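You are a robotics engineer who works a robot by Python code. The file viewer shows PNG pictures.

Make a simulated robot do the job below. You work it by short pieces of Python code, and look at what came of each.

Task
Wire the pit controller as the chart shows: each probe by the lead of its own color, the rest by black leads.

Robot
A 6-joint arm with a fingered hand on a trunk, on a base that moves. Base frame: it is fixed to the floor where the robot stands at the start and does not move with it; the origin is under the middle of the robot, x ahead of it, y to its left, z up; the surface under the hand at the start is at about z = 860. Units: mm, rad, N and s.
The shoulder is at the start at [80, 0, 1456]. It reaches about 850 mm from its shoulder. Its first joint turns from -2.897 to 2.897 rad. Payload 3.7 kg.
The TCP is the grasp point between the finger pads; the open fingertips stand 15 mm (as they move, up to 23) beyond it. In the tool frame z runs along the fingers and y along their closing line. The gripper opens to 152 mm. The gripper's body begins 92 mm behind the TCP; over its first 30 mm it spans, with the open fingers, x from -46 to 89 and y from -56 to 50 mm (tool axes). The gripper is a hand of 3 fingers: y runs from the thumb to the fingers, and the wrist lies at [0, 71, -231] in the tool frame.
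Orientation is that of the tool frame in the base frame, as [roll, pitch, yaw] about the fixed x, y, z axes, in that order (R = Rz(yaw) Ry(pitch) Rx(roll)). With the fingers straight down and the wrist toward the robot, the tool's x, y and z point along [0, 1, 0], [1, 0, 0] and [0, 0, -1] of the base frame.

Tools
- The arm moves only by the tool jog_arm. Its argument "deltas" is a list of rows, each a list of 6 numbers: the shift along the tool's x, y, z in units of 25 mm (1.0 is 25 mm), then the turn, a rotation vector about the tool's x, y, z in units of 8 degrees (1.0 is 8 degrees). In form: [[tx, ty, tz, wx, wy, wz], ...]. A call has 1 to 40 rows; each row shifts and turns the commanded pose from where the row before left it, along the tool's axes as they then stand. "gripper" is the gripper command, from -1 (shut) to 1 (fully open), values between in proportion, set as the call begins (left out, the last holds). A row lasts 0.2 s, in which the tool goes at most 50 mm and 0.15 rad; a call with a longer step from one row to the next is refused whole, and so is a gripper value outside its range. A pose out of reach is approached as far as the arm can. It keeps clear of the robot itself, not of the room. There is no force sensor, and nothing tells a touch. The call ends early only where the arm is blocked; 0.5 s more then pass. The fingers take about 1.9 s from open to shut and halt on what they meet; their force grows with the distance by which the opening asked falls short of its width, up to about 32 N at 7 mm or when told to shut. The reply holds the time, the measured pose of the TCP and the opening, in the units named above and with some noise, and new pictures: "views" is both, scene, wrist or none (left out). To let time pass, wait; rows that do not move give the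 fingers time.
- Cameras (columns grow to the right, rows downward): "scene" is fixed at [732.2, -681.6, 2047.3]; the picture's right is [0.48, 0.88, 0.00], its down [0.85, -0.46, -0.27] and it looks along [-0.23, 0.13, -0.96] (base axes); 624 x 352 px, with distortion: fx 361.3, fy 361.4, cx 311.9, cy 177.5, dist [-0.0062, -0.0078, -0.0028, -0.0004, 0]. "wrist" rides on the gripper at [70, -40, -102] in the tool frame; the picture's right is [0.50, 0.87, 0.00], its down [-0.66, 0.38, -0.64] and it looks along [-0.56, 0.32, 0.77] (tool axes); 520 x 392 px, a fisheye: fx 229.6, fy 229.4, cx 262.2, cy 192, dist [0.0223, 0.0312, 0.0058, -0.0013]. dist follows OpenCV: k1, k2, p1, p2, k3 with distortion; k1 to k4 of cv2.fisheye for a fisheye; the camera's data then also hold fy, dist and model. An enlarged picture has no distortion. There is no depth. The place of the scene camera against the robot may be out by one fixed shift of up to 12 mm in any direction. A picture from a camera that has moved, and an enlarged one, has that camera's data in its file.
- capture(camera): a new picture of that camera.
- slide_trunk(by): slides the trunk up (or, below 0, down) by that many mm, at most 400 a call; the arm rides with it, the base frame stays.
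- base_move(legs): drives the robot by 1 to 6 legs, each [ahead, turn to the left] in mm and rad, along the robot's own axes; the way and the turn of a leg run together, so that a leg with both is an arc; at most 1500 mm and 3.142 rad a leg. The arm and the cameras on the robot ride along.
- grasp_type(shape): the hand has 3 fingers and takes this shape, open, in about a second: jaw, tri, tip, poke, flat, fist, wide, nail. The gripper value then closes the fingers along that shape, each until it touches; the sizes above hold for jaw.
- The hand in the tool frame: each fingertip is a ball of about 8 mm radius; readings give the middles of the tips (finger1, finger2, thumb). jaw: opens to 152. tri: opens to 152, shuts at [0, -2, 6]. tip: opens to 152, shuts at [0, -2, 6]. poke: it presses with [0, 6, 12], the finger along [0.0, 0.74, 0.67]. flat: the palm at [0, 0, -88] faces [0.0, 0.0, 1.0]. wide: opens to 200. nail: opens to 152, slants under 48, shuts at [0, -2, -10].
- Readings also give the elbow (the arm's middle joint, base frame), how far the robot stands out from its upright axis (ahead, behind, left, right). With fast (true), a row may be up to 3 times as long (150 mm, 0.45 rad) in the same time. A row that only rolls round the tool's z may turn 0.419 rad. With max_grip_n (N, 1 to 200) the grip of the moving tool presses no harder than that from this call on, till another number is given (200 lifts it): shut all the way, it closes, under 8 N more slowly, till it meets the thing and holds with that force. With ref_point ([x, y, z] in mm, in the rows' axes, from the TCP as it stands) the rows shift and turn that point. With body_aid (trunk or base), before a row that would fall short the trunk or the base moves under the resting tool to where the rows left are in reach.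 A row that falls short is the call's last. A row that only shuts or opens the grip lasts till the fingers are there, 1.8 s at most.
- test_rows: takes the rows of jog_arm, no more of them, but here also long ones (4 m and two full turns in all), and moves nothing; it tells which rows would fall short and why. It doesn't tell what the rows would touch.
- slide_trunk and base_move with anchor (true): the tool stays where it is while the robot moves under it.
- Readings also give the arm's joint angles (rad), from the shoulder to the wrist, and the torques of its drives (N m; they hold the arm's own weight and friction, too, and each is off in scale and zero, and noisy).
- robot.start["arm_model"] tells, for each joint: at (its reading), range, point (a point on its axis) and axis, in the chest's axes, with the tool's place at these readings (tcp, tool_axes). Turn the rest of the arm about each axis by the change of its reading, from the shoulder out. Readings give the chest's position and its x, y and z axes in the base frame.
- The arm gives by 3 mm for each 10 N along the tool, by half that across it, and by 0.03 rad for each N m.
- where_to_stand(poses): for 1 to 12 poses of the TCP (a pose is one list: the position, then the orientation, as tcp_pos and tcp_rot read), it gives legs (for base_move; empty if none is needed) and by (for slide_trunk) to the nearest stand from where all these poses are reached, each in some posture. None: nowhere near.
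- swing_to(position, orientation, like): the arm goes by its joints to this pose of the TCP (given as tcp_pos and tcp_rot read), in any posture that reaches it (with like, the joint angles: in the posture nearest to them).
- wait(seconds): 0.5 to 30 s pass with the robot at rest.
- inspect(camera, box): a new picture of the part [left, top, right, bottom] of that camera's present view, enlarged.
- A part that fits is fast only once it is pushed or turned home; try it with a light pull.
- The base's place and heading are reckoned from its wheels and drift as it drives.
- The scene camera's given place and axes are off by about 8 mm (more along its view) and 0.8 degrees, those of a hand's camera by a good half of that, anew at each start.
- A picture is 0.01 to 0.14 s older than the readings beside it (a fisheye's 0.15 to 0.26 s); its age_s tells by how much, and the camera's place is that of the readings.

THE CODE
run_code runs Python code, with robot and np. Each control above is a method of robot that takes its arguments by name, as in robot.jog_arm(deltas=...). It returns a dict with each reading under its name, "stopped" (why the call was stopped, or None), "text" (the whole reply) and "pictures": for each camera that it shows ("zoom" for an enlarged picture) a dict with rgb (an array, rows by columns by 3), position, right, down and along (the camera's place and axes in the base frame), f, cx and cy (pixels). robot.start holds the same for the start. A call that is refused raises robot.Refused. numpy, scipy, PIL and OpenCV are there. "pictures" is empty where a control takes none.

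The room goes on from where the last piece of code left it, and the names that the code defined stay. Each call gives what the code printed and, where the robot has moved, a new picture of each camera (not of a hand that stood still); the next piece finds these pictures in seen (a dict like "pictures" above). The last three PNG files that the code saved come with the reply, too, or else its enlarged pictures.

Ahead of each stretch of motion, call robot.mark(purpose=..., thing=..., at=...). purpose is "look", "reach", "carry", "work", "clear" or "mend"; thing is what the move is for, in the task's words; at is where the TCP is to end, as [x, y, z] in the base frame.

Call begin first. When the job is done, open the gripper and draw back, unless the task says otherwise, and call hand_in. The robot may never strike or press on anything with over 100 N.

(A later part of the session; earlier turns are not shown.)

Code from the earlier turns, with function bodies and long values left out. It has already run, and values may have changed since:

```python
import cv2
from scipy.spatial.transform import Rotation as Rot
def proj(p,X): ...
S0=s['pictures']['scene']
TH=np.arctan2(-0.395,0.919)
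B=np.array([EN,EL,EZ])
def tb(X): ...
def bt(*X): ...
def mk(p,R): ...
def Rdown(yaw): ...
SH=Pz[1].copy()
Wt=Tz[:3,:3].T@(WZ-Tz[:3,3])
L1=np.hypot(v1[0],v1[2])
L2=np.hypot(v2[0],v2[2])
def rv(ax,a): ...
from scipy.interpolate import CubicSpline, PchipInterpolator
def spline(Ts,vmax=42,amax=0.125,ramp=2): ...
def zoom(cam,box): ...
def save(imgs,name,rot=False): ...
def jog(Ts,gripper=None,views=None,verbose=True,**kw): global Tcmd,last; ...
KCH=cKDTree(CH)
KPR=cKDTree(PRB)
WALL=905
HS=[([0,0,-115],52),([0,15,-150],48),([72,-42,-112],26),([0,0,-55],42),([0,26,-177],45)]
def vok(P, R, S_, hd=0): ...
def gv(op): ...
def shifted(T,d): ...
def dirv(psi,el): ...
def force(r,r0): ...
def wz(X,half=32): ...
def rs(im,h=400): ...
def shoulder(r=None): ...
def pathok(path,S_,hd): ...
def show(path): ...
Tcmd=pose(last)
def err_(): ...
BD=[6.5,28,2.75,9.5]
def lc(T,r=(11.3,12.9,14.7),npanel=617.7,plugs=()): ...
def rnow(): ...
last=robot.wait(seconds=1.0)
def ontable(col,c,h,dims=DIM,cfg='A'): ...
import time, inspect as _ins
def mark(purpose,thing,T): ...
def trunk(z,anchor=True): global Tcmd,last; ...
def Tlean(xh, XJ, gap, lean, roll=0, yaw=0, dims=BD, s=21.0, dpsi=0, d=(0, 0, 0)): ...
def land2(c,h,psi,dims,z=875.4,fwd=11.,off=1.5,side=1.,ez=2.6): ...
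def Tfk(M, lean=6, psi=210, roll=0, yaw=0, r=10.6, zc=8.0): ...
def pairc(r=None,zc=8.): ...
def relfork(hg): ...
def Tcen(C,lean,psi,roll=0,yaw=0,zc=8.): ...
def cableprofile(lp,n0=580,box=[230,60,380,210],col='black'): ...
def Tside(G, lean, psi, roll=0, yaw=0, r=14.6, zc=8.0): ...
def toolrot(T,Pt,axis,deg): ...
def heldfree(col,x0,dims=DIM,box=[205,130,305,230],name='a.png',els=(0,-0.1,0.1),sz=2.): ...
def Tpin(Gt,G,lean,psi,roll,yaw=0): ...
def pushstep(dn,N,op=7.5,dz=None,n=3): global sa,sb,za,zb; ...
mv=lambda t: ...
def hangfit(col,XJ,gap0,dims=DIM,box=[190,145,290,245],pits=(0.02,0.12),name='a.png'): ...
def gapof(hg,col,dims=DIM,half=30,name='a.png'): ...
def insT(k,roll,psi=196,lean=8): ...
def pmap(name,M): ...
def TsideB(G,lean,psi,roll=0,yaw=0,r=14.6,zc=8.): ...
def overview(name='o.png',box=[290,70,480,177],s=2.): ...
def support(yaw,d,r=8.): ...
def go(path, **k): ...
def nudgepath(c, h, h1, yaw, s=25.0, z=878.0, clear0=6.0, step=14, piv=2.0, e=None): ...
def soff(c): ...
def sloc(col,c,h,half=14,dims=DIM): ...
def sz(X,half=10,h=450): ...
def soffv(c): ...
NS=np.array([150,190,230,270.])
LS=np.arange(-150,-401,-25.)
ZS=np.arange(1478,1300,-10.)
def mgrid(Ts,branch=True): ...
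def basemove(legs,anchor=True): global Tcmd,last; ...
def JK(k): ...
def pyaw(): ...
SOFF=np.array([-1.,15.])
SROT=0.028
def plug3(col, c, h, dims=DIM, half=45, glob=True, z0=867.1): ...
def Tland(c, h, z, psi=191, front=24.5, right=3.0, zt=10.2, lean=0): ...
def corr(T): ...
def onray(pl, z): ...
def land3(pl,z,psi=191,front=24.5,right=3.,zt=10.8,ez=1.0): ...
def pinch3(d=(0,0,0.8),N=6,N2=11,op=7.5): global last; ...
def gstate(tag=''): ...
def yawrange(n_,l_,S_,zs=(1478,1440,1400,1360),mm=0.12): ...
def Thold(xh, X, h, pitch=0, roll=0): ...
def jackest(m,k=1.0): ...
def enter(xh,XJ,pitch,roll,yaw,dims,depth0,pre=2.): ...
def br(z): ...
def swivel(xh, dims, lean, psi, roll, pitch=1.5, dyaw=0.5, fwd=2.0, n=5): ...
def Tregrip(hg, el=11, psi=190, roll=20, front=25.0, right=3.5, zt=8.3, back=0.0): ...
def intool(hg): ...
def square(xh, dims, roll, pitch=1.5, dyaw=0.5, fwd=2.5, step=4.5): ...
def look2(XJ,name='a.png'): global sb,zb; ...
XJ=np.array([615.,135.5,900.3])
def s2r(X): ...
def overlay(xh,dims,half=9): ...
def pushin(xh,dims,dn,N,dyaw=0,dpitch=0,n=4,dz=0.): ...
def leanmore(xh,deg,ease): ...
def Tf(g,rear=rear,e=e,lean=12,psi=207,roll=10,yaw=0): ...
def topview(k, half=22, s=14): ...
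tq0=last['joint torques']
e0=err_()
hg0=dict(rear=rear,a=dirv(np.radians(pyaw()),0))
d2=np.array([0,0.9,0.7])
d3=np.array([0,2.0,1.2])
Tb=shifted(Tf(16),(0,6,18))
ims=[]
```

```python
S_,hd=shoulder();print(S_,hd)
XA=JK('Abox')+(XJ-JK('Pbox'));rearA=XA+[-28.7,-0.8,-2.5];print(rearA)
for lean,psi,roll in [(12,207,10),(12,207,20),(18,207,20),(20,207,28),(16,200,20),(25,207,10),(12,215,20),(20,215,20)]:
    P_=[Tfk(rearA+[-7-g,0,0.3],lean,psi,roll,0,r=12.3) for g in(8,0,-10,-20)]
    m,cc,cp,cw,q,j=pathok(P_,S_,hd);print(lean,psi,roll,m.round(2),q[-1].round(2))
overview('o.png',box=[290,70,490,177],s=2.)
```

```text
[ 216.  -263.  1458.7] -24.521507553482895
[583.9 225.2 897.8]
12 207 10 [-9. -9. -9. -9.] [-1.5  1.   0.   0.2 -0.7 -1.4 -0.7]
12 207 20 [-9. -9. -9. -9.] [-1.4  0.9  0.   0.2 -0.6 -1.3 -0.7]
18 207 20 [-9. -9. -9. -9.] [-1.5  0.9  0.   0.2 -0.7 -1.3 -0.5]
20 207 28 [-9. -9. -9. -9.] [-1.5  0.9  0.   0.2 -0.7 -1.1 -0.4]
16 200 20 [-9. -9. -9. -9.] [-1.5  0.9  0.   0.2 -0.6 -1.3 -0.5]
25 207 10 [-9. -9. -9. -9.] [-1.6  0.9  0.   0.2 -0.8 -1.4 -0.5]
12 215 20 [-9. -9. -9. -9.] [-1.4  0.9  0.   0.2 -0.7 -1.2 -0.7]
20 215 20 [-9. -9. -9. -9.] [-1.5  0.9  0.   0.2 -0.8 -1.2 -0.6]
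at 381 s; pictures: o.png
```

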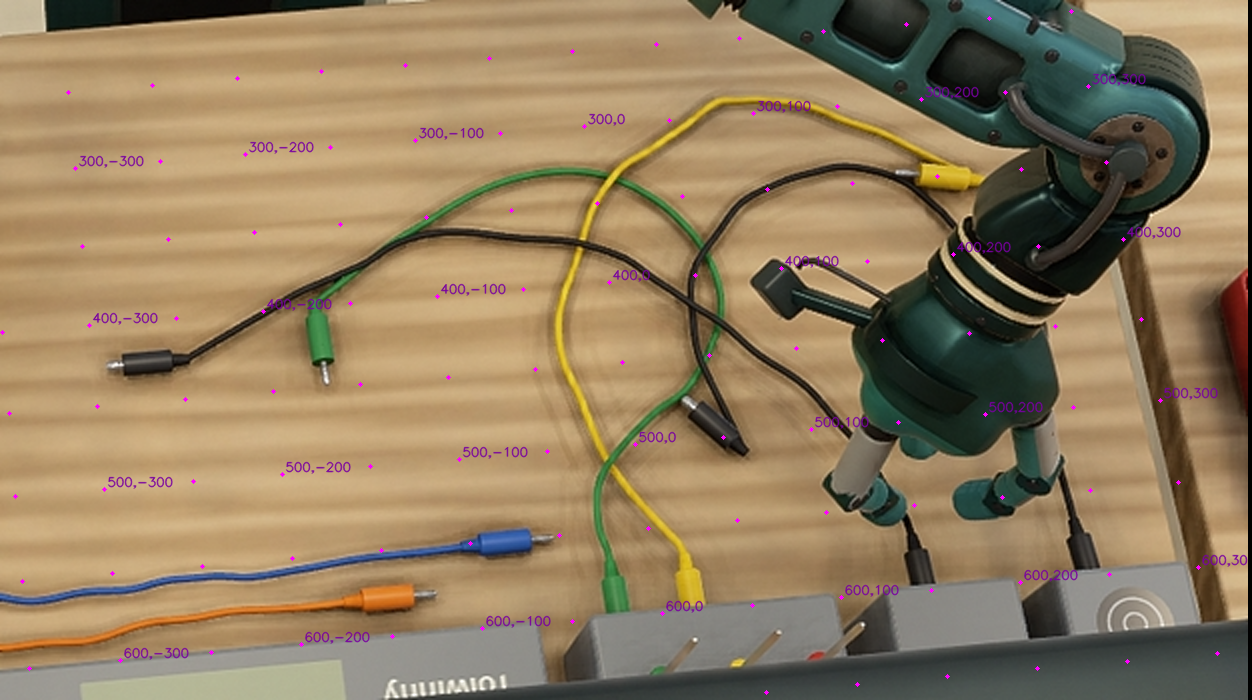

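```python
for zz in (1430,1400,1370,1340):
  for lean,psi,roll in [(12,207,10),(12,207,20),(20,207,20),(12,200,28)]:
    P_=[Tfk(rearA+[-7-g,0,0.3],lean,psi,roll,0,r=12.3) for g in(8,0,-10,-20)]+[Tcmd]
    m,cc,cp,cw,q,j=pathok(P_,np.r_[S_[:2],zz],hd);print(zz,lean,psi,roll,m.round(2),cc.min().round(),q[-2].round(2))
print(robot.start['arm_model'])
```

```text
1430 12 207 10 [-9.  -9.  -9.  -9.   0.3] 248.0 [-1.5  1.   0.   0.2 -0.7 -1.5 -0.7]
1430 12 207 20 [-9.  -9.  -9.  -9.   0.3] 248.0 [-1.4  1.   0.   0.2 -0.6 -1.3 -0.7]
1430 20 207 20 [-9.  -9.  -9.  -9.   0.3] 248.0 [-1.5  0.9  0.   0.2 -0.7 -1.3 -0.5]
1430 12 200 28 [ 0.2  0.1 -9.  -9.   0.3] 248.0 [-1.4  1.   0.   0.2 -0.5 -1.2 -0.6]
1400 12 207 10 [-9.  -9.  -9.  -9.   0.2] 233.0 [-1.5  1.   0.   0.2 -0.7 -1.5 -0.8]
1400 12 207 20 [ 0.1 -0.1 -9.  -9.   0.2] 233.0 [-1.4  1.   0.   0.2 -0.6 -1.3 -0.7]
1400 20 207 20 [ 0.1  0.1 -9.  -9.   0.2] 233.0 [-1.5  1.   0.   0.2 -0.7 -1.3 -0.5]
1400 12 200 28 [0.4 0.3 0.3 0.2 0.2] 233.0 [-1.4  0.8  0.   0.6 -0.4 -1.4 -0.7]
1370 12 207 10 [-9.  -9.  -9.  -9.   0.1] 222.0 [-1.5  1.1  0.   0.2 -0.7 -1.5 -0.8]
1370 12 207 20 [0.3 0.3 0.2 0.1 0.1] 222.0 [-1.4  1.   0.   0.5 -0.6 -1.5 -0.8]
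1370 20 207 20 [0.4 0.3 0.3 0.2 0.1] 222.0 [-1.5  0.9  0.   0.6 -0.7 -1.5 -0.7]
1370 12 200 28 [0.4 0.4 0.4 0.4 0.1] 222.0 [-1.4  0.8  0.   0.8 -0.4 -1.5 -0.8]
1340 12 207 10 [-9. -9. -9. -9.  0.] 212.0 [-1.5  1.1  0.   0.2 -0.7 -1.6 -0.8]
1340 12 207 20 [0.3 0.3 0.4 0.3 0. ] 212.0 [-1.4  0.9  0.   0.7 -0.6 -1.6 -0.9]
1340 20 207 20 [0.3 0.3 0.3 0.4 0. ] 212.0 [-1.5  0.9  0.   0.8 -0.7 -1.6 -0.8]
1340 12 200 28 [0.3 0.3 0.3 0.3 0. ] 212.0 [-1.4  0.8  0.   0.9 -0.4 -1.6 -0.8]
{'at': [0.48415, 1.32523, 0.0, 0.06877, -0.33685, -2.0101, -0.53075], 'range': [[-2.86234, 2.86234], [-1.15192, 2.16421], [0.0, 0.0], [0.03491, 2.56563], [-2.86234, 2.86234], [-2.00713, 0.95993], [-3.00197, 3.00197]], 'point': [[79.9, 0.2, 98.3], [79.9, 0.2, 0.1], [167.8, -46.1, -24.8], [380.5, -157.9, -48.9], [448.0, -193.4, -98.1], [603.1, -274.9, -129.4], [558.1, -275.0, -183.0]], 'axis': [[0.0, -0.0001, -1.0], [-0.4654, -0.8851, 0.0001], [0.0, 0.0, 0.0], [-0.4654, -0.8851, 0.0001], [0.8713, -0.4582, -0.1758], [-0.3878, -0.8624, 0.3255], [-0.6427, -0.0001, -0.7661]], 'slides': [False, False, False, False, False, False, False], 'tcp': [532.4, -275.0, -360.0], 'tool_axes': [[0.0, 1.0, -0.0002], [1.0, 0.0, 0.0002], [0.0002, -0.0002, -1.0]]}
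at 381 s; pictures: none, as the robot has not moved
```

```python
e=err_()
def TfA(g,rear=None,lean=14,psi=205,roll=24): return shifted(Tfk((rearA if rear is None else rear)+[-7-g,0,0.3],lean,psi,roll,0,r=12.3),-e)
Th=shifted(TfA(11),(0,-5,9))
mark('mend','black lead plug in ALARM box',TfA(-1))
trunk(1385)
path=spline([Tcmd,shifted(TfA(15),(0,-35,19)),Th],vmax=26,ramp=1);assert show(path)
jog(path,gripper=gv(34))
hg=hangfit('black',XA,0.6,BD,pits=(0.0,0.08),box=[185,150,295,260]);relfork(hg)
```

```text
trunk [ 216.  -263.4 1384. ] stopped None tool moved [ 0.  -0.1  0.5]
rows 5 margin 0.16 at 0 chart 224 probes 104 wall 318 jump 0.16 q end [-1.48, 0.75, 0.0, 0.87, -0.54, -1.61, -0.79]
stopped None | tcp(t) [558.6 217.9 913.6] err(t) [ 0.7 -1.3  2.1] roterr deg [ 0.7  0.7 -0.2] open 34.2 t 383.9
hole [614.  227.1 899.5] gap -2.6 yaw 0.4 pitch 4.4 rear [588.7 227.  897.5] (22, 0.17)
pair vs rear face: axial -15.5 left -8.0 up 12.3 pair [572.4 218.9 908.6]
at 384 s; pictures: scene, wrist, a.png
```

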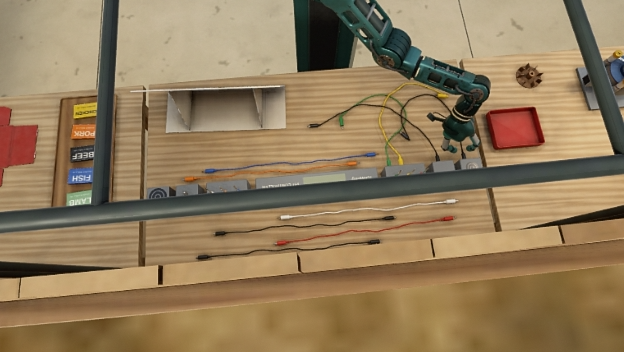

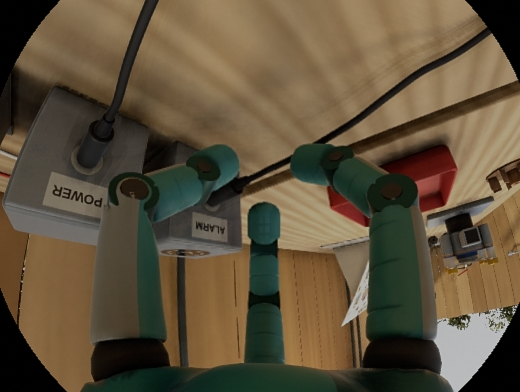

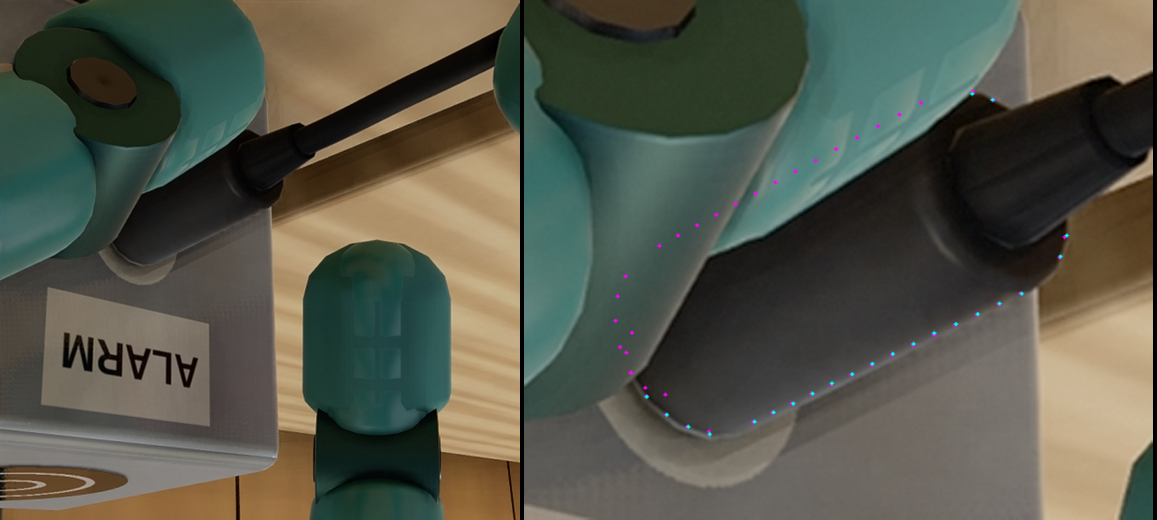

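```python
e=err_();e[2]-=0.5
rA=np.array([586.,226.0,898.4]);hgA=dict(rear=rA,a=dirv(np.radians(pyaw()),0))
jog([shifted(TfA(9,rA),(0,-1,4)),TfA(7.5,rA)],gripper=gv(22),verbose=False)
jog([TfA(7,rA),TfA(6,rA)],gripper=gv(9),max_grip_n=20)
tq0=last['joint torques'];e0=err_();relfork(hgA)
save([topview('Abox',s=11),zoom('wrist',[205,150,305,250])['rgb'][:484]],'a.png')
```

```text
stopped None | tcp(t) [563.9 223.  905.4] err(t) [-0.5 -2.3  2.3] roterr deg [ 0.7  0.7 -0.2] open 8.2 t 386.3
pair vs rear face: axial -14.6 left -0.5 up 0.9 pair [571.4 225.2 899.3]
at 386 s; pictures: scene, wrist, a.png
```

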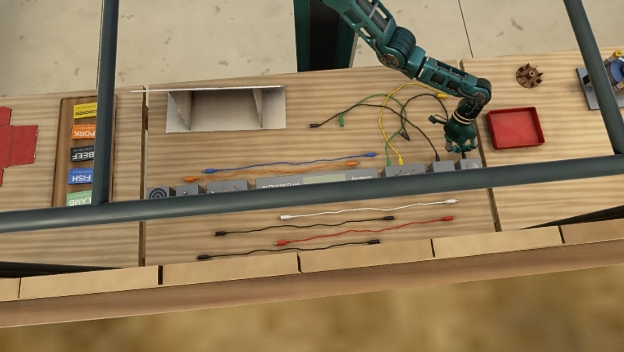

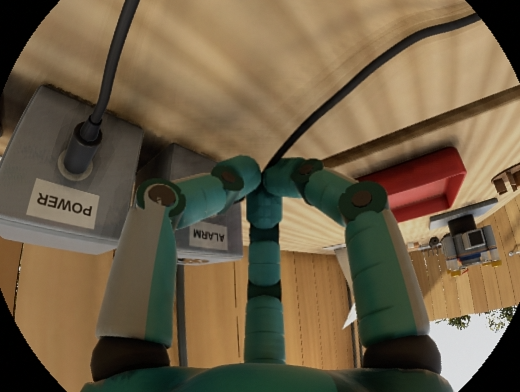

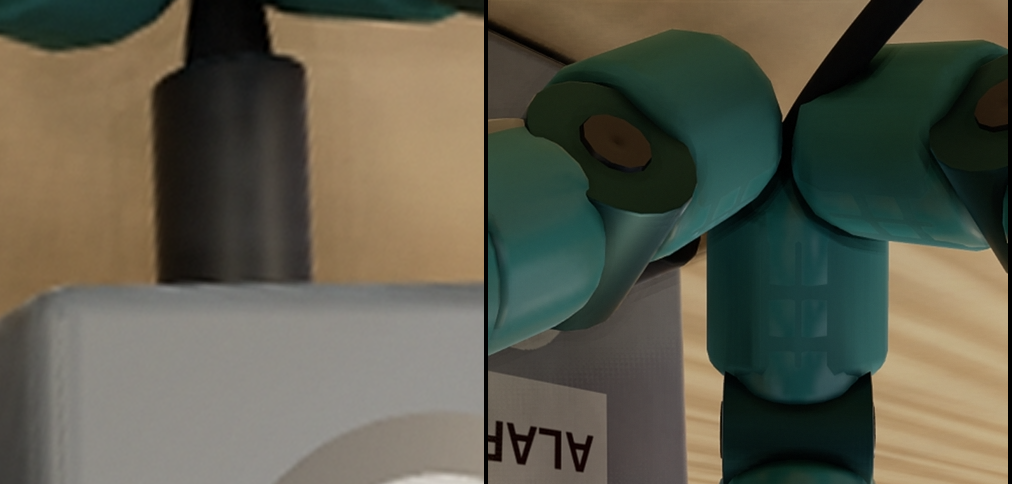

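```python
dA=np.array([0,0.8,-0.3])
jog([TfA(2,rA),TfA(-2,rA)]+[shifted(TfA(g,rA),dA) for g in(-6,-10,-10)],gripper=gv(9),verbose=False)
print('F',force(last,tq0),'err',err_()-e0);relfork(hgA);i1=topview('Abox',s=11)
jog([shifted(TfA(g,rA),dA) for g in(-14,-18,-21,-21)],gripper=gv(9),verbose=False)
print('F',force(last,tq0),'err',err_()-e0);relfork(hgA);gstate()
save([i1,topview('Abox',s=11)],'a.png')
```

```text
F [10.5  1.4 -2.2] err [-6.6  1.8  0.1]
pair vs rear face: axial -5.6 left 2.1 up 0.6 pair [580.4 228.  899. ]
F [27.1  3.2 -6.4] err [-16.2   1.7   0.9]
pair vs rear face: axial -4.2 left 1.9 up 1.4 pair [581.8 227.8 899.8]
 open 6.9 tips [[11.2, 6.2, 7.0], [-5.7, 3.0, 4.4], [-0.3, -12.7, 6.4]] d23 16.7 z 906.0 err 3.2
at 389 s; pictures: scene, wrist, a.png
```

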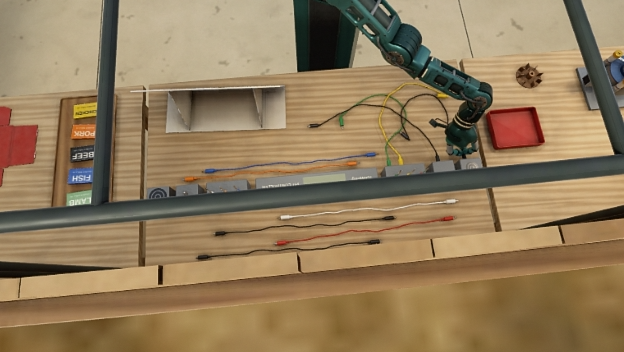

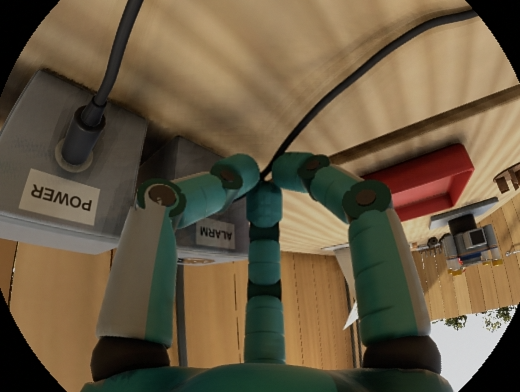

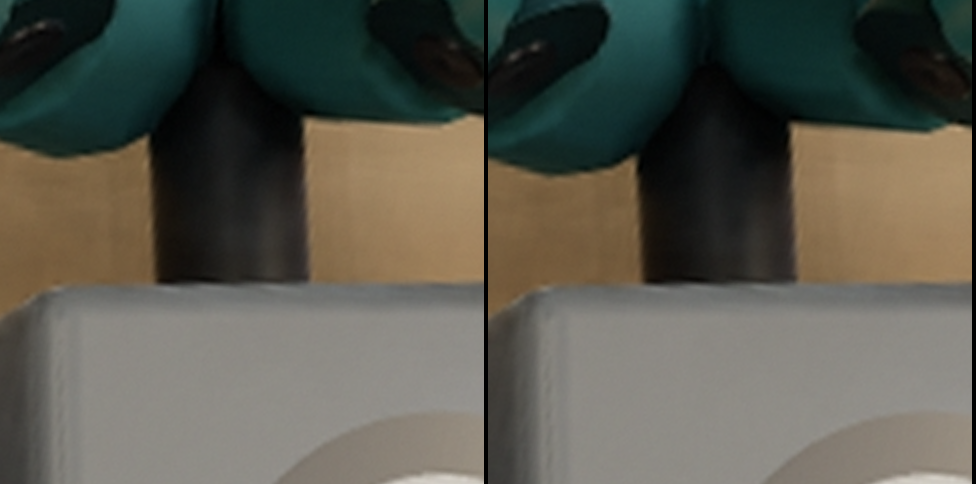

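```python
Tb=shifted(TfA(17,rA),(0,-10,30))
mark('clear','black lead plug in ALARM box',Tb)
jog([shifted(TfA(g,rA),dA) for g in(-13,-6,-1)],gripper=gv(9),verbose=False)
jog([TfA(1,rA),TfA(4,rA),shifted(TfA(9,rA),(0,0,2)),shifted(TfA(14,rA),(0,-2,13)),Tb],gripper=gv(30))
save([topview(k,s=11) for k in ['yellow','Pbox','Abox']],'a.png')
save([rs(br(wz(JK(k)+[-8,0,0],22)),480) for k in ['Pbox','Abox']],'b.png')
overview('o.png',box=[130,70,490,270],s=2.5)
```

```text
stopped None | tcp(t) [552.6 214.1 935.6] err(t) [-0.8 -1.2  2.5] roterr deg [ 1.1  0.4 -0. ] open 29.4 t 391.1
at 391 s; pictures: scene, wrist, a.png, b.png, o.png
```

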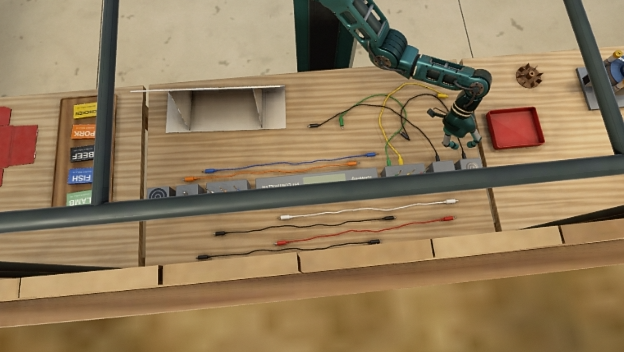

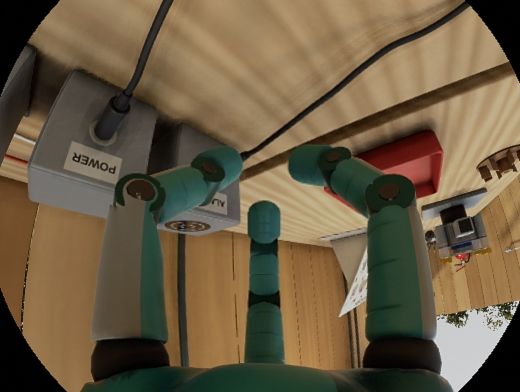

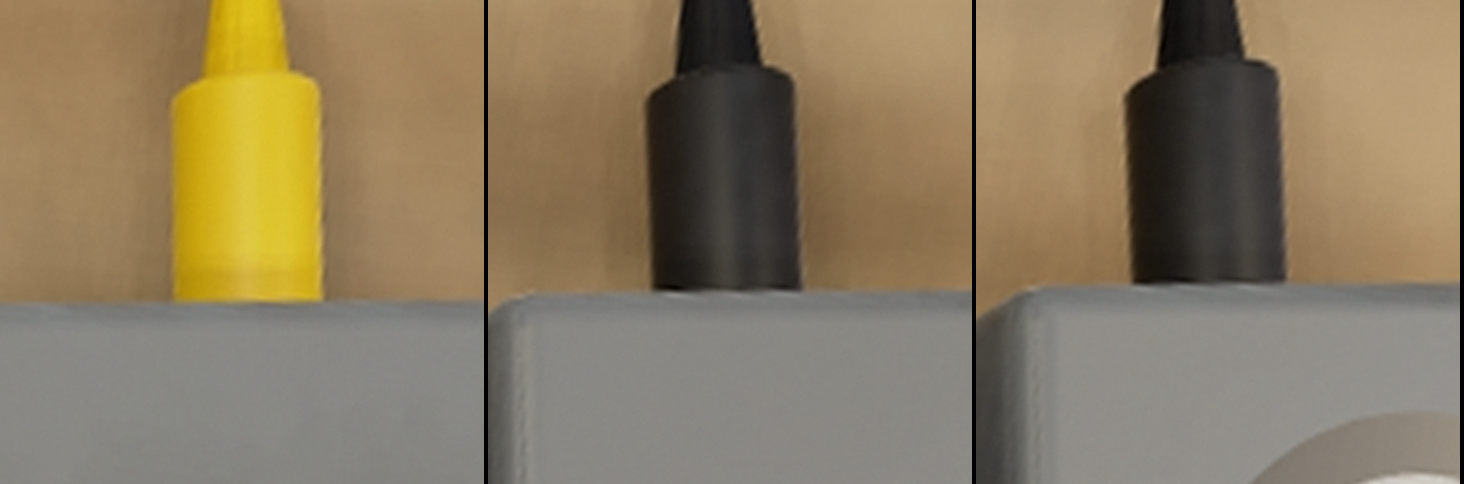

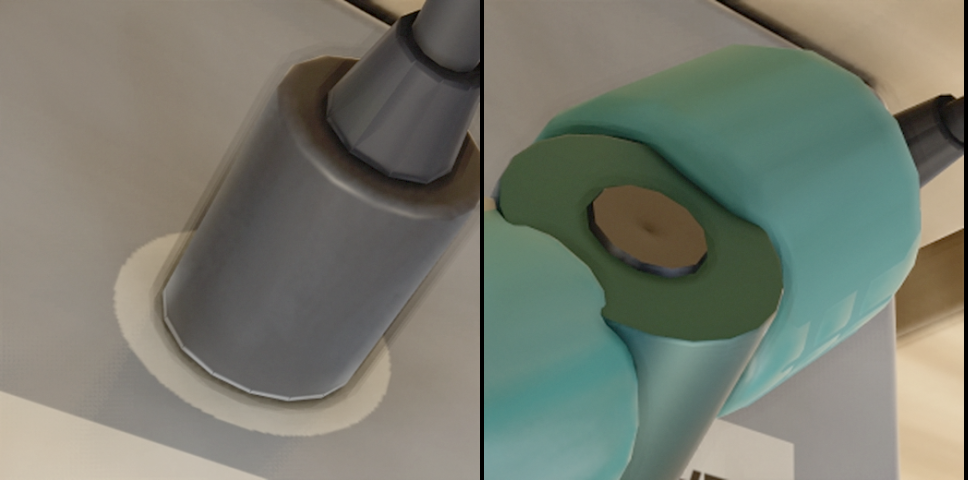

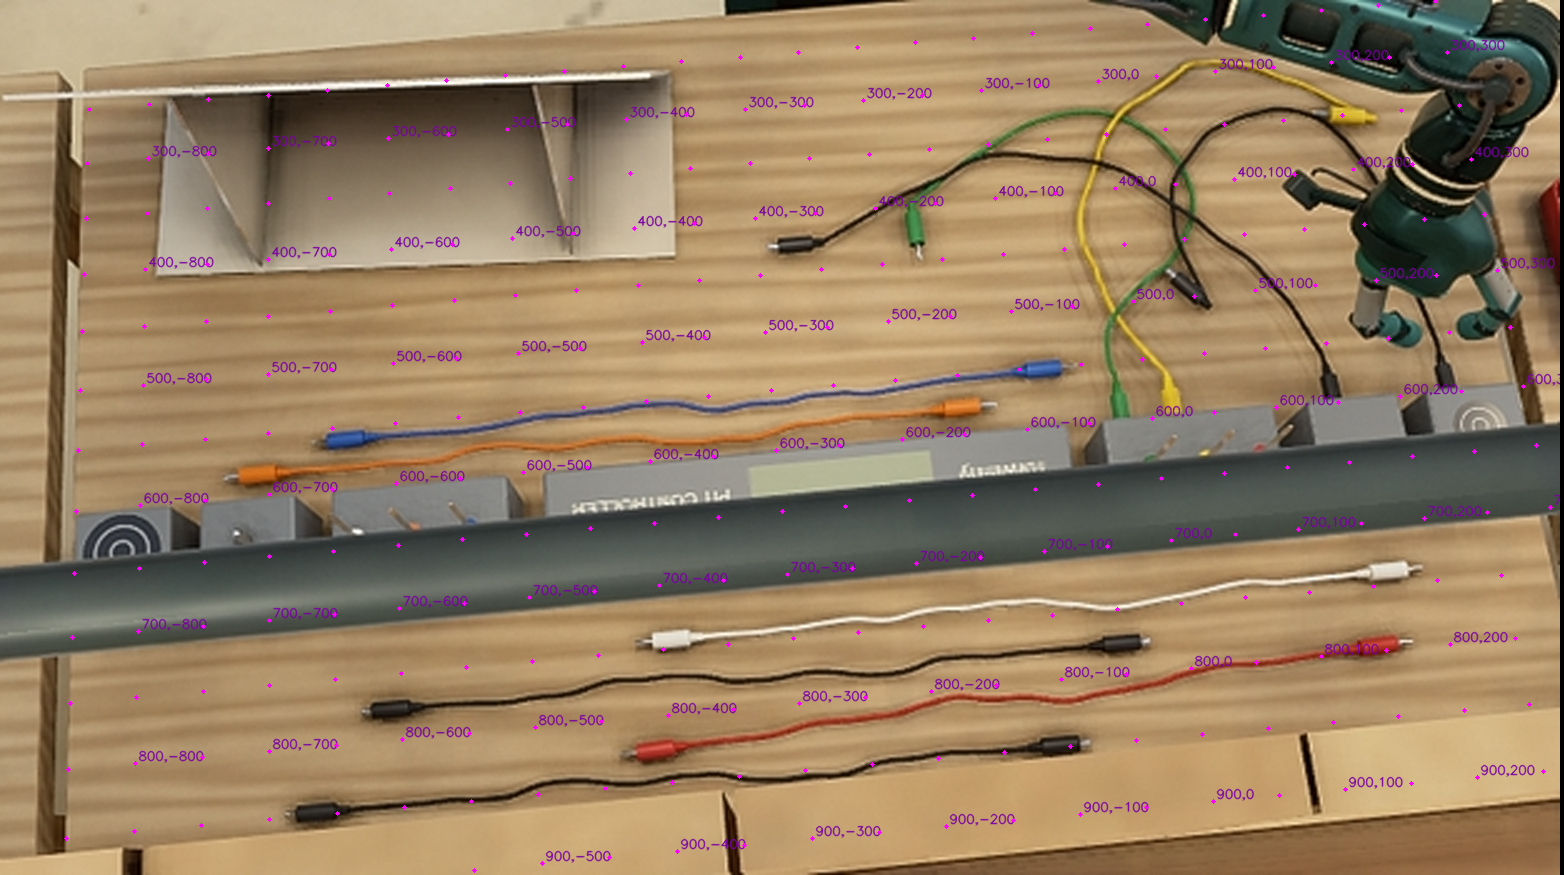

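```python
print('HS',HS,'WALL',WALL,'Wt',Wt,'L',L1,L2,'SH',SH,'TH',np.degrees(TH))
print(KCH.data.min(0),KCH.data.max(0),len(KCH.data));d_=KCH.data;top=d_[d_[:,2]>1125];print(top.min(0),top.max(0))
print(KPR.data.min(0),KPR.data.max(0));print(NS,LS,ZS)
print(tb(S0['position']))
print(last['text'])
```

```text
HS [([0, 0, -115], 52), ([0, 15, -150], 48), ([72, -42, -112], 26), ([0, 0, -55], 42), ([0, 26, -177], 45)] WALL 905 Wt [   0.1   70.7 -230.6] L 343.157348227357 264.0428984678563 SH [79.9  0.2  0.1] TH -23.258759333234543
[ 252. -805.  860.] [ 420. -360. 1135.] 670
[ 396. -805. 1135.] [ 415. -370. 1135.]
[ 661. -601.  940.] [ 661.   42. 1030.]
[150. 190. 230. 270.] [-150. -175. -200. -225. -250. -275. -300. -325. -350. -375. -400.] [1478. 1468. 1458. 1448. 1438. 1428. 1418. 1408. 1398. 1388. 1378. 1368. 1358. 1348. 1338. 1328. 1318. 1308.]
[ 941.8 -337.1 2047.3]
clock: 391.1
tcp_pos: [592.2, -21.5, 935.6]
tcp_rot: [2.819, 0.38, 3.053]
opening: 29.4
shape: tip
fingertips: [[21.1, 11.6, 6.0], [-21.0, 12.4, 6.0], [0.3, -23.8, 6.5]]
joint angles: [-1.478, 0.705, 0.0, 1.045, -0.534, -1.714, -0.853]
joint torques: [0.05, 17.27, 1.73, 4.79, -0.19, 0.39, -0.04]
elbow: [289.6, -177.1, 1144.8]
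joints allow a turn about the tool's z of: [4.014, -1.92]
trunk travel left (down, up): [-745.0, 95.0]
robot x, y, heading: [44.4, -268.7, -0.832]
stands out: [268.0, 268.0, 617.0, 304.0]
chest position: [41.2, -267.5, 1383.9]
chest axes: [[0.6719, -0.7406, -0.0001], [0.7406, 0.6719, -0.0004], [0.0003, 0.0002, 1.0]]
at 391 s; pictures: none, as the robot has not moved
```

```python
NS2=np.arange(120,361,40.);LS2=np.arange(-1300,51,50.);ZS2=np.arange(1478,1270,-16.)
G1,G2,G3=np.meshgrid(NS2,LS2,ZS2,indexing='ij');SS2=np.c_[G1.ravel(),G2.ravel(),G3.ravel()]
def mg2(Ts,ccmin=10,q6=None):
    mm=np.full(len(SS2),9.)
    for T in Ts:
        m_,cc,cp,cw,q=vok(tb(T[:3,3]),B@T[:3,:3],SS2,0);ok_=(cc>ccmin)&(cp>0)&(cw>5)
        mm=np.minimum(mm,np.where(ok_,m_,-1))
    return mm.reshape(G1.shape)
def pm2(name,M):
    M=M.max(2)
    if M.max()<0.08: print('%-22s none'%name);return
    print('%-22s'%name,' | '.join(''.join('.' if v<0.08 else str(min(9,int(v*10))) for v in row) for row in M[[0,2,4,6]]))
def lowcam(T): return min(tb(T[:3,:3]@np.array(h[0],float)+T[:3,3])[2]-h[1] for h in HS)-860.6
def blackT(k,cfg,roll,lean=35,pitch=22):
    X=JK(k);psi=190 if cfg=='A' else 110;rt=4 if cfg=='A' else -4
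    hg_=dict(hole=X,gap=7,a=dirv(0,np.radians(pitch)))
    T1=Tregrip(hg_,el=lean-pitch,psi=psi,roll=roll,front=24.5,right=rt,zt=8.5)
    a2=dirv(np.radians(psi),0);xh_=np.r_[a2*24.5+np.array([-a2[1],a2[0],0])*rt+[0,0,9.3],np.radians(psi),np.radians(14)]
    T2=Thold(xh_,X+[-2,0,0],0,1.5,roll)
    return [T1,T2]
print(LS2)
for k in['D','F','Dbox','Fbox']:
    for cfg in 'AB':
        for roll in(-45,-30,-15,0,15,30,45):
            Ts=blackT(k,cfg,roll);M=mg2(Ts)
            if M.max()>0.08: pm2('%s %s r%d c%.0f l%.0f'%(k,cfg,roll,lowcam(Ts[0]),lc(Ts[1],r=(9,10,16) if cfg=='A' else (9,10,16),npanel=JK(k)[0])[0]),M)
```

```text
[-1300. -1250. -1200. -1150. -1100. -1050. -1000.  -950.  -900.  -850.  -800.  -750.  -700.  -650.  -600.  -550.  -500.  -450.  -400.  -350.  -300.
  -250.  -200.  -150.  -100.   -50.     0.    50.]
D A r-45 c17 l-9       .................12345789987 | ..................1235789999 | ...................124689999 | ....................03688788
D A r-30 c27 l-9       .................34567889997 | ..................3467899999 | ...................357999999 | ....................36778986
D A r-15 c34 l-7       ..................5678899886 | ...................578999987 | ...................568899974 | ....................66774322
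D A r0 c37 l-4         ......................888764 | .....................7998654 | .....................8875433 | ....................46433221
D A r45 c2 l-1         ............................ | ............................ | ............................ | .........................1..
D B r-45 c2 l-1        .....................1223341 | ...................011234455 | .....................0234566 | ......................235678
D B r-30 c27 l-1       ..................011223333. | ....................01234444 | .....................1234566 | .....................1234677
D B r-15 c36 l-2       ....................2232321. | ....................01234443 | .....................0123455 | ...........1.........1233456
D B r0 c37 l-4         ........................1... | ........................332. | .......................23433 | ......................122344
D B r15 c34 l-7        ............................ | ............................ | ..........................2. | ........................2332
D B r30 c27 l-9        ............................ | ............................ | ............................ | ........................21..
D B r45 c17 l-9        ............................ | ............................ | ............................ | .....44.....................
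F A r-45 c17 l-9       ..................2456899875 | ..................2356899999 | ...................246899999 | ....................25888888
F A r-30 c27 l-9       ..................5667899985 | ...................578999998 | ...................468999998 | ....................67788965
F A r-15 c34 l-7       ....................78899874 | ....................89999876 | ....................88999843 | ....................66763222
F B r-45 c2 l-1        ....................1122332. | ...................112344555 | .....................1345667 | .....................1346788
F B r-30 c27 l-1       ....................2223331. | ....................12344444 | .....................1245666 | .....................2345677
F B r-15 c36 l-2       ......................2332.. | ......................344432 | .....................1234554 | .....................1234566
F B r0 c37 l-4         ............................ | .........................11. | ........................2432 | ......................123444
F B r15 c34 l-7        ............................ | ............................ | ............................ | ........................332.
F B r45 c17 l-9        ............................ | ............................ | ............................ | ....3553....................
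Dbox A r-45 c17 l-9    ............................ | ............................ | ......................9984.. | ....................688652..
Dbox A r-30 c27 l-9    ............................ | ............................ | ............................ | .....................43121..
Dbox A r-15 c34 l-7    ............................ | ............................ | ............................ | .......................0....
Dbox A r30 c27 l-1     ............................ | ............................ | .2211....................... | .3332210....................
Dbox A r45 c2 l-1      ...5564..................... | .2566763.................... | 256677771................... | 456666667...................
Dbox B r-45 c2 l-1     ............................ | ............................ | .......................65... | .....................68886..
Dbox B r-30 c27 l-1    ............................ | ............................ | ............................ | ......................4663..
Dbox B r0 c37 l-4      ............................ | ............................ | ............................ | ...121......................
Dbox B r15 c34 l-7     ............................ | ....2....................... | ..1232...................... | .133211.............0.......
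Dbox B r30 c27 l-9     ....122..................... | ..133331.................... | .3344321.................... | 344543211...................
Dbox B r45 c17 l-9     ....22222................... | ..4444433................... | 245554332................... | 566665432...................
Fbox A r-45 c17 l-9    ............................ | ............................ | ............................ | .......................3....
Fbox A r15 c36 l-2     ............................ | ..1......................... | .2210....................... | 12321110....................
Fbox A r30 c27 l-1     ..345665.................... | 134565561................... | 345544455................... | 444333445...................
Fbox A r45 c2 l-1      .456677777.................. | 5567777777.................. | 5677777777.................. | 666666766...................
Fbox B r-45 c2 l-1     ............................ | ............................ | ............................ | .......................61...
Fbox B r-15 c36 l-2    ............................ | ............................ | .....1...................... | ............................
Fbox B r0 c37 l-4      ............................ | ....1....................... | ..111....................... | .111........................
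Fbox B r15 c34 l-7     ....1112.................... | ..122210.................... | 123310...................... | 23321.............2.........
Fbox B r30 c27 l-9     ...1222222.................. | .233332110.................. | 3443221..................... | 4543221.....................
Fbox B r45 c17 l-9     ..232222111................. | 34444432211................. | 55554321.................... | 66654321....................
at 391 s; pictures: none, as the robot has not moved
```

```python
c,h,im=sloc('black',(485,50),-130,dims=BD);print(c,h)
save([im,sz([c[0],c[1],867],16,520),sz([350,195,867],16,520)],'a.png')
S_,hd=shoulder()
def yawtab(n_,l_,S_,zs=(1478,1450,1420,1385,1350),z_=877,ys=np.arange(-40,341,10.)):
    print('yaw  ',' '.join('%3d'%y for y in ys[::2]))
    for zz in zs:
        R=np.array([B@Rdown(TH+np.radians(y)) for y in ys]);m_,cc,cp,cw,q=vok(np.tile([n_,l_,z_],(len(ys),1)),R,[S_[0],S_[1],zz],0)
        ok_=(cc>10)&(cp>0)&(cw>5)
        print(zz,' '+' '.join(('c' if not o else '.' if v<0.05 else str(min(9,int(v*10)))) for v,o in zip(m_,ok_)))
yawtab(c[0],c[1],S_);yawtab(350,195,S_);yawtab(425,-253,S_);yawtab(423,-169,S_);yawtab(553,-90,S_)
```

```text
black scene centre [492.4  43.7] heading -140.3 (40, 0.33) (region [492.1  44.9] -140.8 )
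[492.4  43.7] -138.652236853742
yaw   -40 -20   0  20  40  60  80 100 120 140 160 180 200 220 240 260 280 300 320 340
1478  . 1 4 6 8 7 6 5 4 4 3 2 2 1 1 0 . . . . . 1 1 2 2 2 3 4 5 6 7 8 7 5 3 0 . 1 4
1450  . 1 3 6 7 7 6 5 4 3 2 1 0 0 . . . . . . . . . 0 1 1 2 3 4 5 6 7 7 5 3 0 . 1 3
1420  . 1 3 5 7 6 5 4 3 2 1 0 . . . . . . . . . . . . . 0 1 2 3 4 5 6 6 4 2 . . 1 3
1385  . 1 3 5 5 5 4 3 2 1 . . . . . . . . . . . . . . . . 0 1 2 3 4 5 6 4 2 . . 1 3
1350  . 0 2 4 4 3 3 2 1 . . . . . . . . . . . . . . . . . . 0 1 2 3 4 5 3 2 . . 0 2
yaw   -40 -20   0  20  40  60  80 100 120 140 160 180 200 220 240 260 280 300 320 340
1478  5 2 . . 3 5 6 5 4 3 2 0 . . . . . . . . . . . . . . . . . . 1 3 4 5 5 6 5 2 .
1450  4 2 . . 2 5 7 7 6 5 4 3 2 . . . . . . . . . . . . . . . . 2 4 5 6 6 7 6 4 2 .
1420  4 1 . . 2 4 6 7 6 5 4 4 3 2 1 . . . . . . . . . . . . 2 3 3 4 5 6 6 7 6 4 1 .
1385  3 1 . . 2 4 6 6 5 4 3 3 2 1 1 0 . . . . . . . . 0 . 0 1 1 2 3 4 5 5 6 5 3 1 .
1350  3 1 . . 1 3 5 5 4 3 2 2 1 . . . . . . . . . . . . . . . 0 1 2 3 4 4 5 5 3 1 .
yaw   -40 -20   0  20  40  60  80 100 120 140 160 180 200 220 240 260 280 300 320 340
1478  6 c c c c c . . . . . . . . . . . . . . . 0 1 2 4 5 6 6 6 5 2 . 1 4 6 6 6 c c
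1450  5 c c c c c . . . . . . . . . . . . . . . . 1 2 3 4 5 5 5 4 2 . 1 4 4 5 5 c c
1420  4 c c c c c . . . . . . . . . . . . . . . . . 1 2 3 4 4 3 3 2 . 0 3 3 3 4 c c
1385  2 c c c c c . . . . . . . . . . . . . . . . . . 1 2 3 2 2 2 1 . 0 2 2 2 2 c c
1350  1 c c c c c . . . . . . . . . . . . . . . . . . . 1 1 1 1 1 1 . . 1 1 1 1 c c
yaw   -40 -20   0  20  40  60  80 100 120 140 160 180 200 220 240 260 280 300 320 340
1478  6 6 6 6 4 3 2 1 0 . . . . . . . . . . . . . . 0 1 2 3 5 6 6 6 6 3 . 0 3 6 6 6
1450  5 5 5 5 4 2 1 0 . . . . . . . . . . . . . . . . 0 2 3 4 5 5 5 5 2 . . 3 5 5 5
1420  4 4 4 4 3 2 1 . . . . . . . . . . . . . . . . . . 1 2 3 4 4 4 4 2 . . 2 4 4 4
1385  2 3 3 3 2 1 . . . . . . . . . . . . . . . . . . . . 1 2 3 3 2 2 2 . . 2 2 3 3
1350  1 1 2 2 1 . . . . . . . . . . . . . . . . . . . . . . 1 2 2 1 1 1 . . 1 1 1 2
yaw   -40 -20   0  20  40  60  80 100 120 140 160 180 200 220 240 260 280 300 320 340
1478  4 6 8 7 6 5 4 3 2 1 1 0 . . . . . . . . . 0 1 2 3 3 4 5 6 8 7 5 3 0 . 2 4 6 8
1450  4 6 7 6 5 4 3 2 1 0 . . . . . . . . . . . . 0 1 2 3 4 5 6 7 7 5 2 . . 1 4 6 7
1420  3 5 6 5 4 3 2 1 0 . . . . . . . . . . . . . . . 1 2 3 4 5 6 6 4 2 . . 1 3 5 6
1385  3 5 5 4 3 2 1 0 . . . . . . . . . . . . . . . . . 1 2 3 4 5 5 4 2 . . 1 3 5 5
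1350  2 4 4 3 2 1 0 . . . . . . . . . . . . . . . . . . . 1 2 3 4 4 3 1 . . 1 2 4 4
at 391 s; pictures: none, as the robot has not moved
```

```python
def tv(X,half=40,s=6,z=866.):
    # top view in table axes (n up, l left) from the fixed camera
    X=np.array([X[0],X[1],z],float);u,v=proj(S0,bt(s2r(X)[0]))[0];hw=max(9,half*0.42);zz=zoom('scene',[u-hw*1.3,v-hw,u+hw*1.3,v+hw])
    g=np.arange(half,-half,-1./s);N_,L_=np.meshgrid(g,g,indexing='ij');P=X+N_[...,None]*[1.,0,0]+L_[...,None]*[0,1.,0]
    Q=P.reshape(-1,3).copy();Q[:,0]-=SOFF[0]-SROT*Q[:,1];Q[:,1]-=SOFF[1]+SROT*(Q[:,0]-500)
    uv=proj(zz,bt(Q)).reshape(len(g),len(g),2).astype(np.float32);im=cv2.remap(zz['rgb'],uv[...,0],uv[...,1],cv2.INTER_CUBIC)
    st=10 if half<=60 else 50
    for n_ in np.arange(np.ceil((X[0]-half)/st)*st,X[0]+half,st):
        y=int((X[0]+half-n_)*s);cv2.line(im,(0,y),(8,y),(255,0,255),1);cv2.putText(im,'%d'%n_,(10,y+4),0,0.38,(140,0,160),1,cv2.LINE_AA)
    for l_ in np.arange(np.ceil((X[1]-half)/st)*st,X[1]+half,st):
        x=int((X[1]+half-l_)*s);cv2.line(im,(x,0),(x,8),(255,0,255),1);cv2.putText(im,'%d'%l_,(x-12,20),0,0.38,(140,0,160),1,cv2.LINE_AA)
    return im
save([tv((485,45)),tv((350,195)),tv((420,-210),60,4)],'a.png')
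```

```text
at 391 s; pictures: a.png
```

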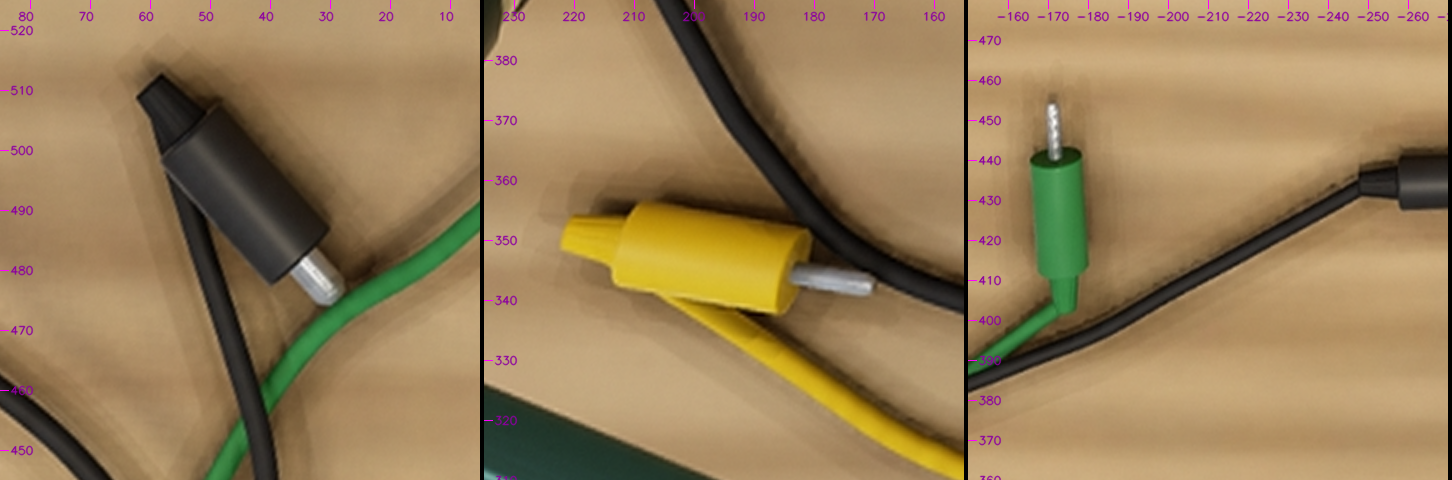

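```python
def yawof(T):
    # yaw of the hand about the vertical (swing-twist), in the table frame
    R=T[:3,:3];z=R[:,2];ax=np.cross(z,[0,0,-1.]);s=np.linalg.norm(ax);Rs=rv(ax/s,np.arctan2(s,-z[2])) if s>1e-9 else np.eye(3)
    x=tb((Rs@R)[:,0]);return np.degrees(np.arctan2(x[1],x[0])),Rot.from_matrix(Rs.T).as_rotvec()
def turnpath(T0,T1,y0,y1,vias=(),lean=0.,S_=None,vmax=42,amax=0.135,ramp=2,hold=(0.,1.)):
    # positions through the vias, yaw from y0 to y1 (deg, not wrapped), with an extra outward lean half way
    S_=shoulder()[0] if S_ is None else S_;P=np.array([tb(T0[:3,3])]+[np.array(v,float) for v in vias]+[tb(T1[:3,3])])
    u=np.r_[0,np.cumsum(np.maximum(np.linalg.norm(np.diff(P,axis=0),axis=1),1e-3)**0.7)];u/=u[-1];f=PchipInterpolator(u,P)
    w0=yawof(T0)[1];w1=yawof(T1)[1];ya=yawof(T0)[0];yb=yawof(T1)[0];y0=y0+(ya-y0+180)%360-180;y1=y1+(yb-y1+180)%360-180;Ts=[]
    for t in np.linspace(0,1,41):
        s=np.clip((t-hold[0])/(hold[1]-hold[0]),0,1);p=f(t);az=np.arctan2(p[1]-S_[1],p[0]-S_[0])
        w=w0*(1-s)+w1*s+bt(np.sin(az),-np.cos(az),0)*np.radians(lean)*np.sin(np.pi*s)
        Ts.append(mk(bt(p),Rot.from_rotvec(w).as_matrix()@Rdown(TH+np.radians(y0+(y1-y0)*s))))
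    Ts[0]=T0;Ts[-1]=T1
    return spline(Ts,vmax=vmax,amax=amax,ramp=ramp)
FRONT=28.
Th=shifted(Tland(c,h,867.1,191,FRONT,3,10.2),(0,0,16))
S1=np.r_[S_[:2],1478];T0=shifted(Tcmd,(0,0,1478-S_[2]));print(yawof(T0),yawof(Th))
for ln in(0,8,16):
    path=turnpath(T0,Th,205,52,[(510,90,945)],ln,S1);m,cc,cp,cw,q,j=pathok(path,S1,hd);print(ln,len(path),m.min().round(2),m.argmin(),cc.min().round(),cp.min().round(),round(j,2),min(lc(T,r=(25,25,25))[0] for T in path))
```

```text
(np.float64(-157.9900078584468), array([ 0.3, -0.4,  0. ])) (np.float64(52.347763146258), array([0., 0., 0.]))
0 22 -0.08 9 168.0 85.0 0.12 46.0
8 22 -0.04 9 168.0 85.0 0.12 46.0
16 23 0.04 9 165.0 85.0 0.11 46.0
at 391 s; pictures: none, as the robot has not moved
```

```python
best=None
for ln in(8,16,24):
  for via,hold in(([(520,110,935)],(0,1)),([(515,95,925)],(0.15,1)),([(530,120,930)],(0.,0.95))):
    path=turnpath(T0,Th,205,52,via,ln,S1,hold=hold);m,cc,cp,cw,q,j=pathok(path,S1,hd);cl=np.array([lc(T,r=(25,25,25)) for T in path]).min(0)
    print(ln,via,hold,len(path),m.min().round(2),m.argmin(),cc.min().round(),cp.min().round(),round(j,2),cl)
```

```text
8 [(520, 110, 935)] (0, 1) 22 0.07 9 168.0 85.0 0.11 [46.  19.1]
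8 [(515, 95, 925)] (0.15, 1) 23 0.07 10 168.0 85.0 0.11 [46.  19.1]
8 [(530, 120, 930)] (0.0, 0.95) 22 0.14 8 168.0 85.0 0.12 [42.6 19.1]
16 [(520, 110, 935)] (0, 1) 23 0.14 9 168.0 85.0 0.11 [46.  19.1]
16 [(515, 95, 925)] (0.15, 1) 24 0.15 10 167.0 85.0 0.11 [46.  19.1]
16 [(530, 120, 930)] (0.0, 0.95) 23 0.2 8 168.0 85.0 0.11 [42.6 19.1]
24 [(520, 110, 935)] (0, 1) 23 0.22 4 162.0 85.0 0.11 [46.  19.1]
24 [(515, 95, 925)] (0.15, 1) 24 0.24 5 158.0 85.0 0.11 [46.  19.1]
24 [(530, 120, 930)] (0.0, 0.95) 23 0.26 3 168.0 85.0 0.12 [42.7 19.1]
at 391 s; pictures: none, as the robot has not moved
```

```python
mark('reach','black ALARM lead, free plug',shifted(Th,(0,0,-16)))
trunk(1478,anchor=False)
path=turnpath(Tcmd,Th,205,52,[(528,118,937)],20,hold=(0,0.95));assert show(path)
jog(path,gripper=gv(35))
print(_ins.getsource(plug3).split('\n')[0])
pl=plug3('black',c,h,z0=867.1,dims=BD);save([pl['im']],'a.png')
```

```text
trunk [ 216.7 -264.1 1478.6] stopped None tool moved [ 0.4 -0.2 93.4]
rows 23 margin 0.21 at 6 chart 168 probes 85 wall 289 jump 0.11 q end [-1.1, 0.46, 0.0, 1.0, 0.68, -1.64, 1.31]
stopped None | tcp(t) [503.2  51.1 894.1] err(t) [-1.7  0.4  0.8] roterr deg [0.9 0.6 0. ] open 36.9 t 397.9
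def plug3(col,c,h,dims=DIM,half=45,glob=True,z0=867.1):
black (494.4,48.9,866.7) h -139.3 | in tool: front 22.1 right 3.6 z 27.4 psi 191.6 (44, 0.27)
at 398 s; pictures: scene, wrist, a.png
```

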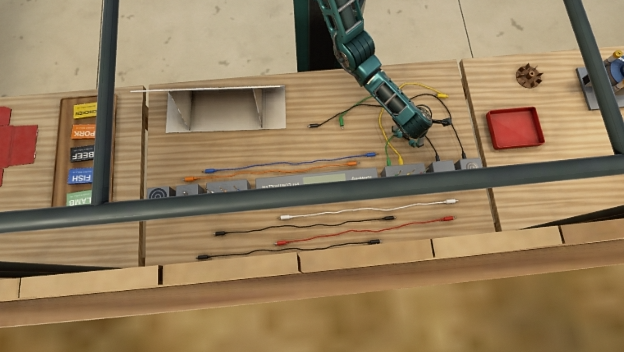

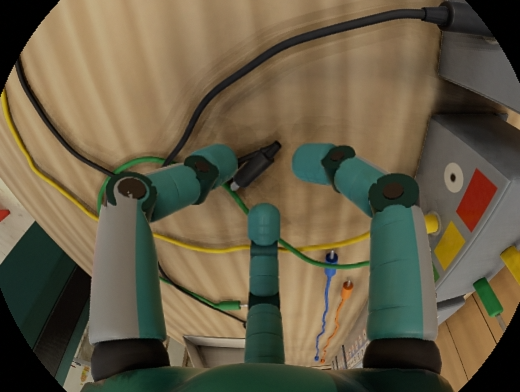

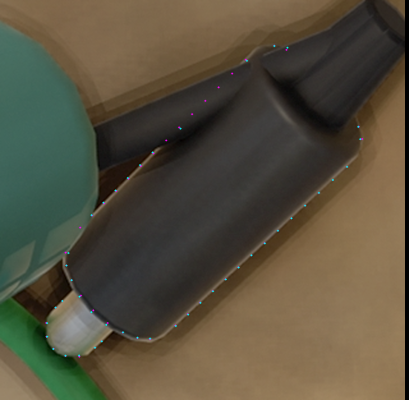

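```python
land3(pl,867.1,191,FRONT,3.,10.2)
x,im=ontable('black',onray(pl,867.1),pl['h'],BD);save([im,zoom('wrist',[205,130,305,230])['rgb'][:400]],'a.png')
```

```text
rows 4 margin 0.40 at 0 chart 172 probes 75 wall 291 jump 0.06 q end [-1.11, 0.5, 0.0, 0.86, 0.66, -1.55, 1.27]
stopped None | tcp(t) [506.9  55.4 877.3] err(t) [-1.8 -0.2  0.8] roterr deg [ 1.   0.5 -0.2] open 36.9 t 399.0
on table: front(tool) [-28.   -8.1  11. ] psi 190.8 (39, 0.43) [[22.3, 13.0, 5.8], [-22.3, 13.7, 5.2], [1.4, -25.2, 5.5]]
at 399 s; pictures: scene, wrist, a.png
```

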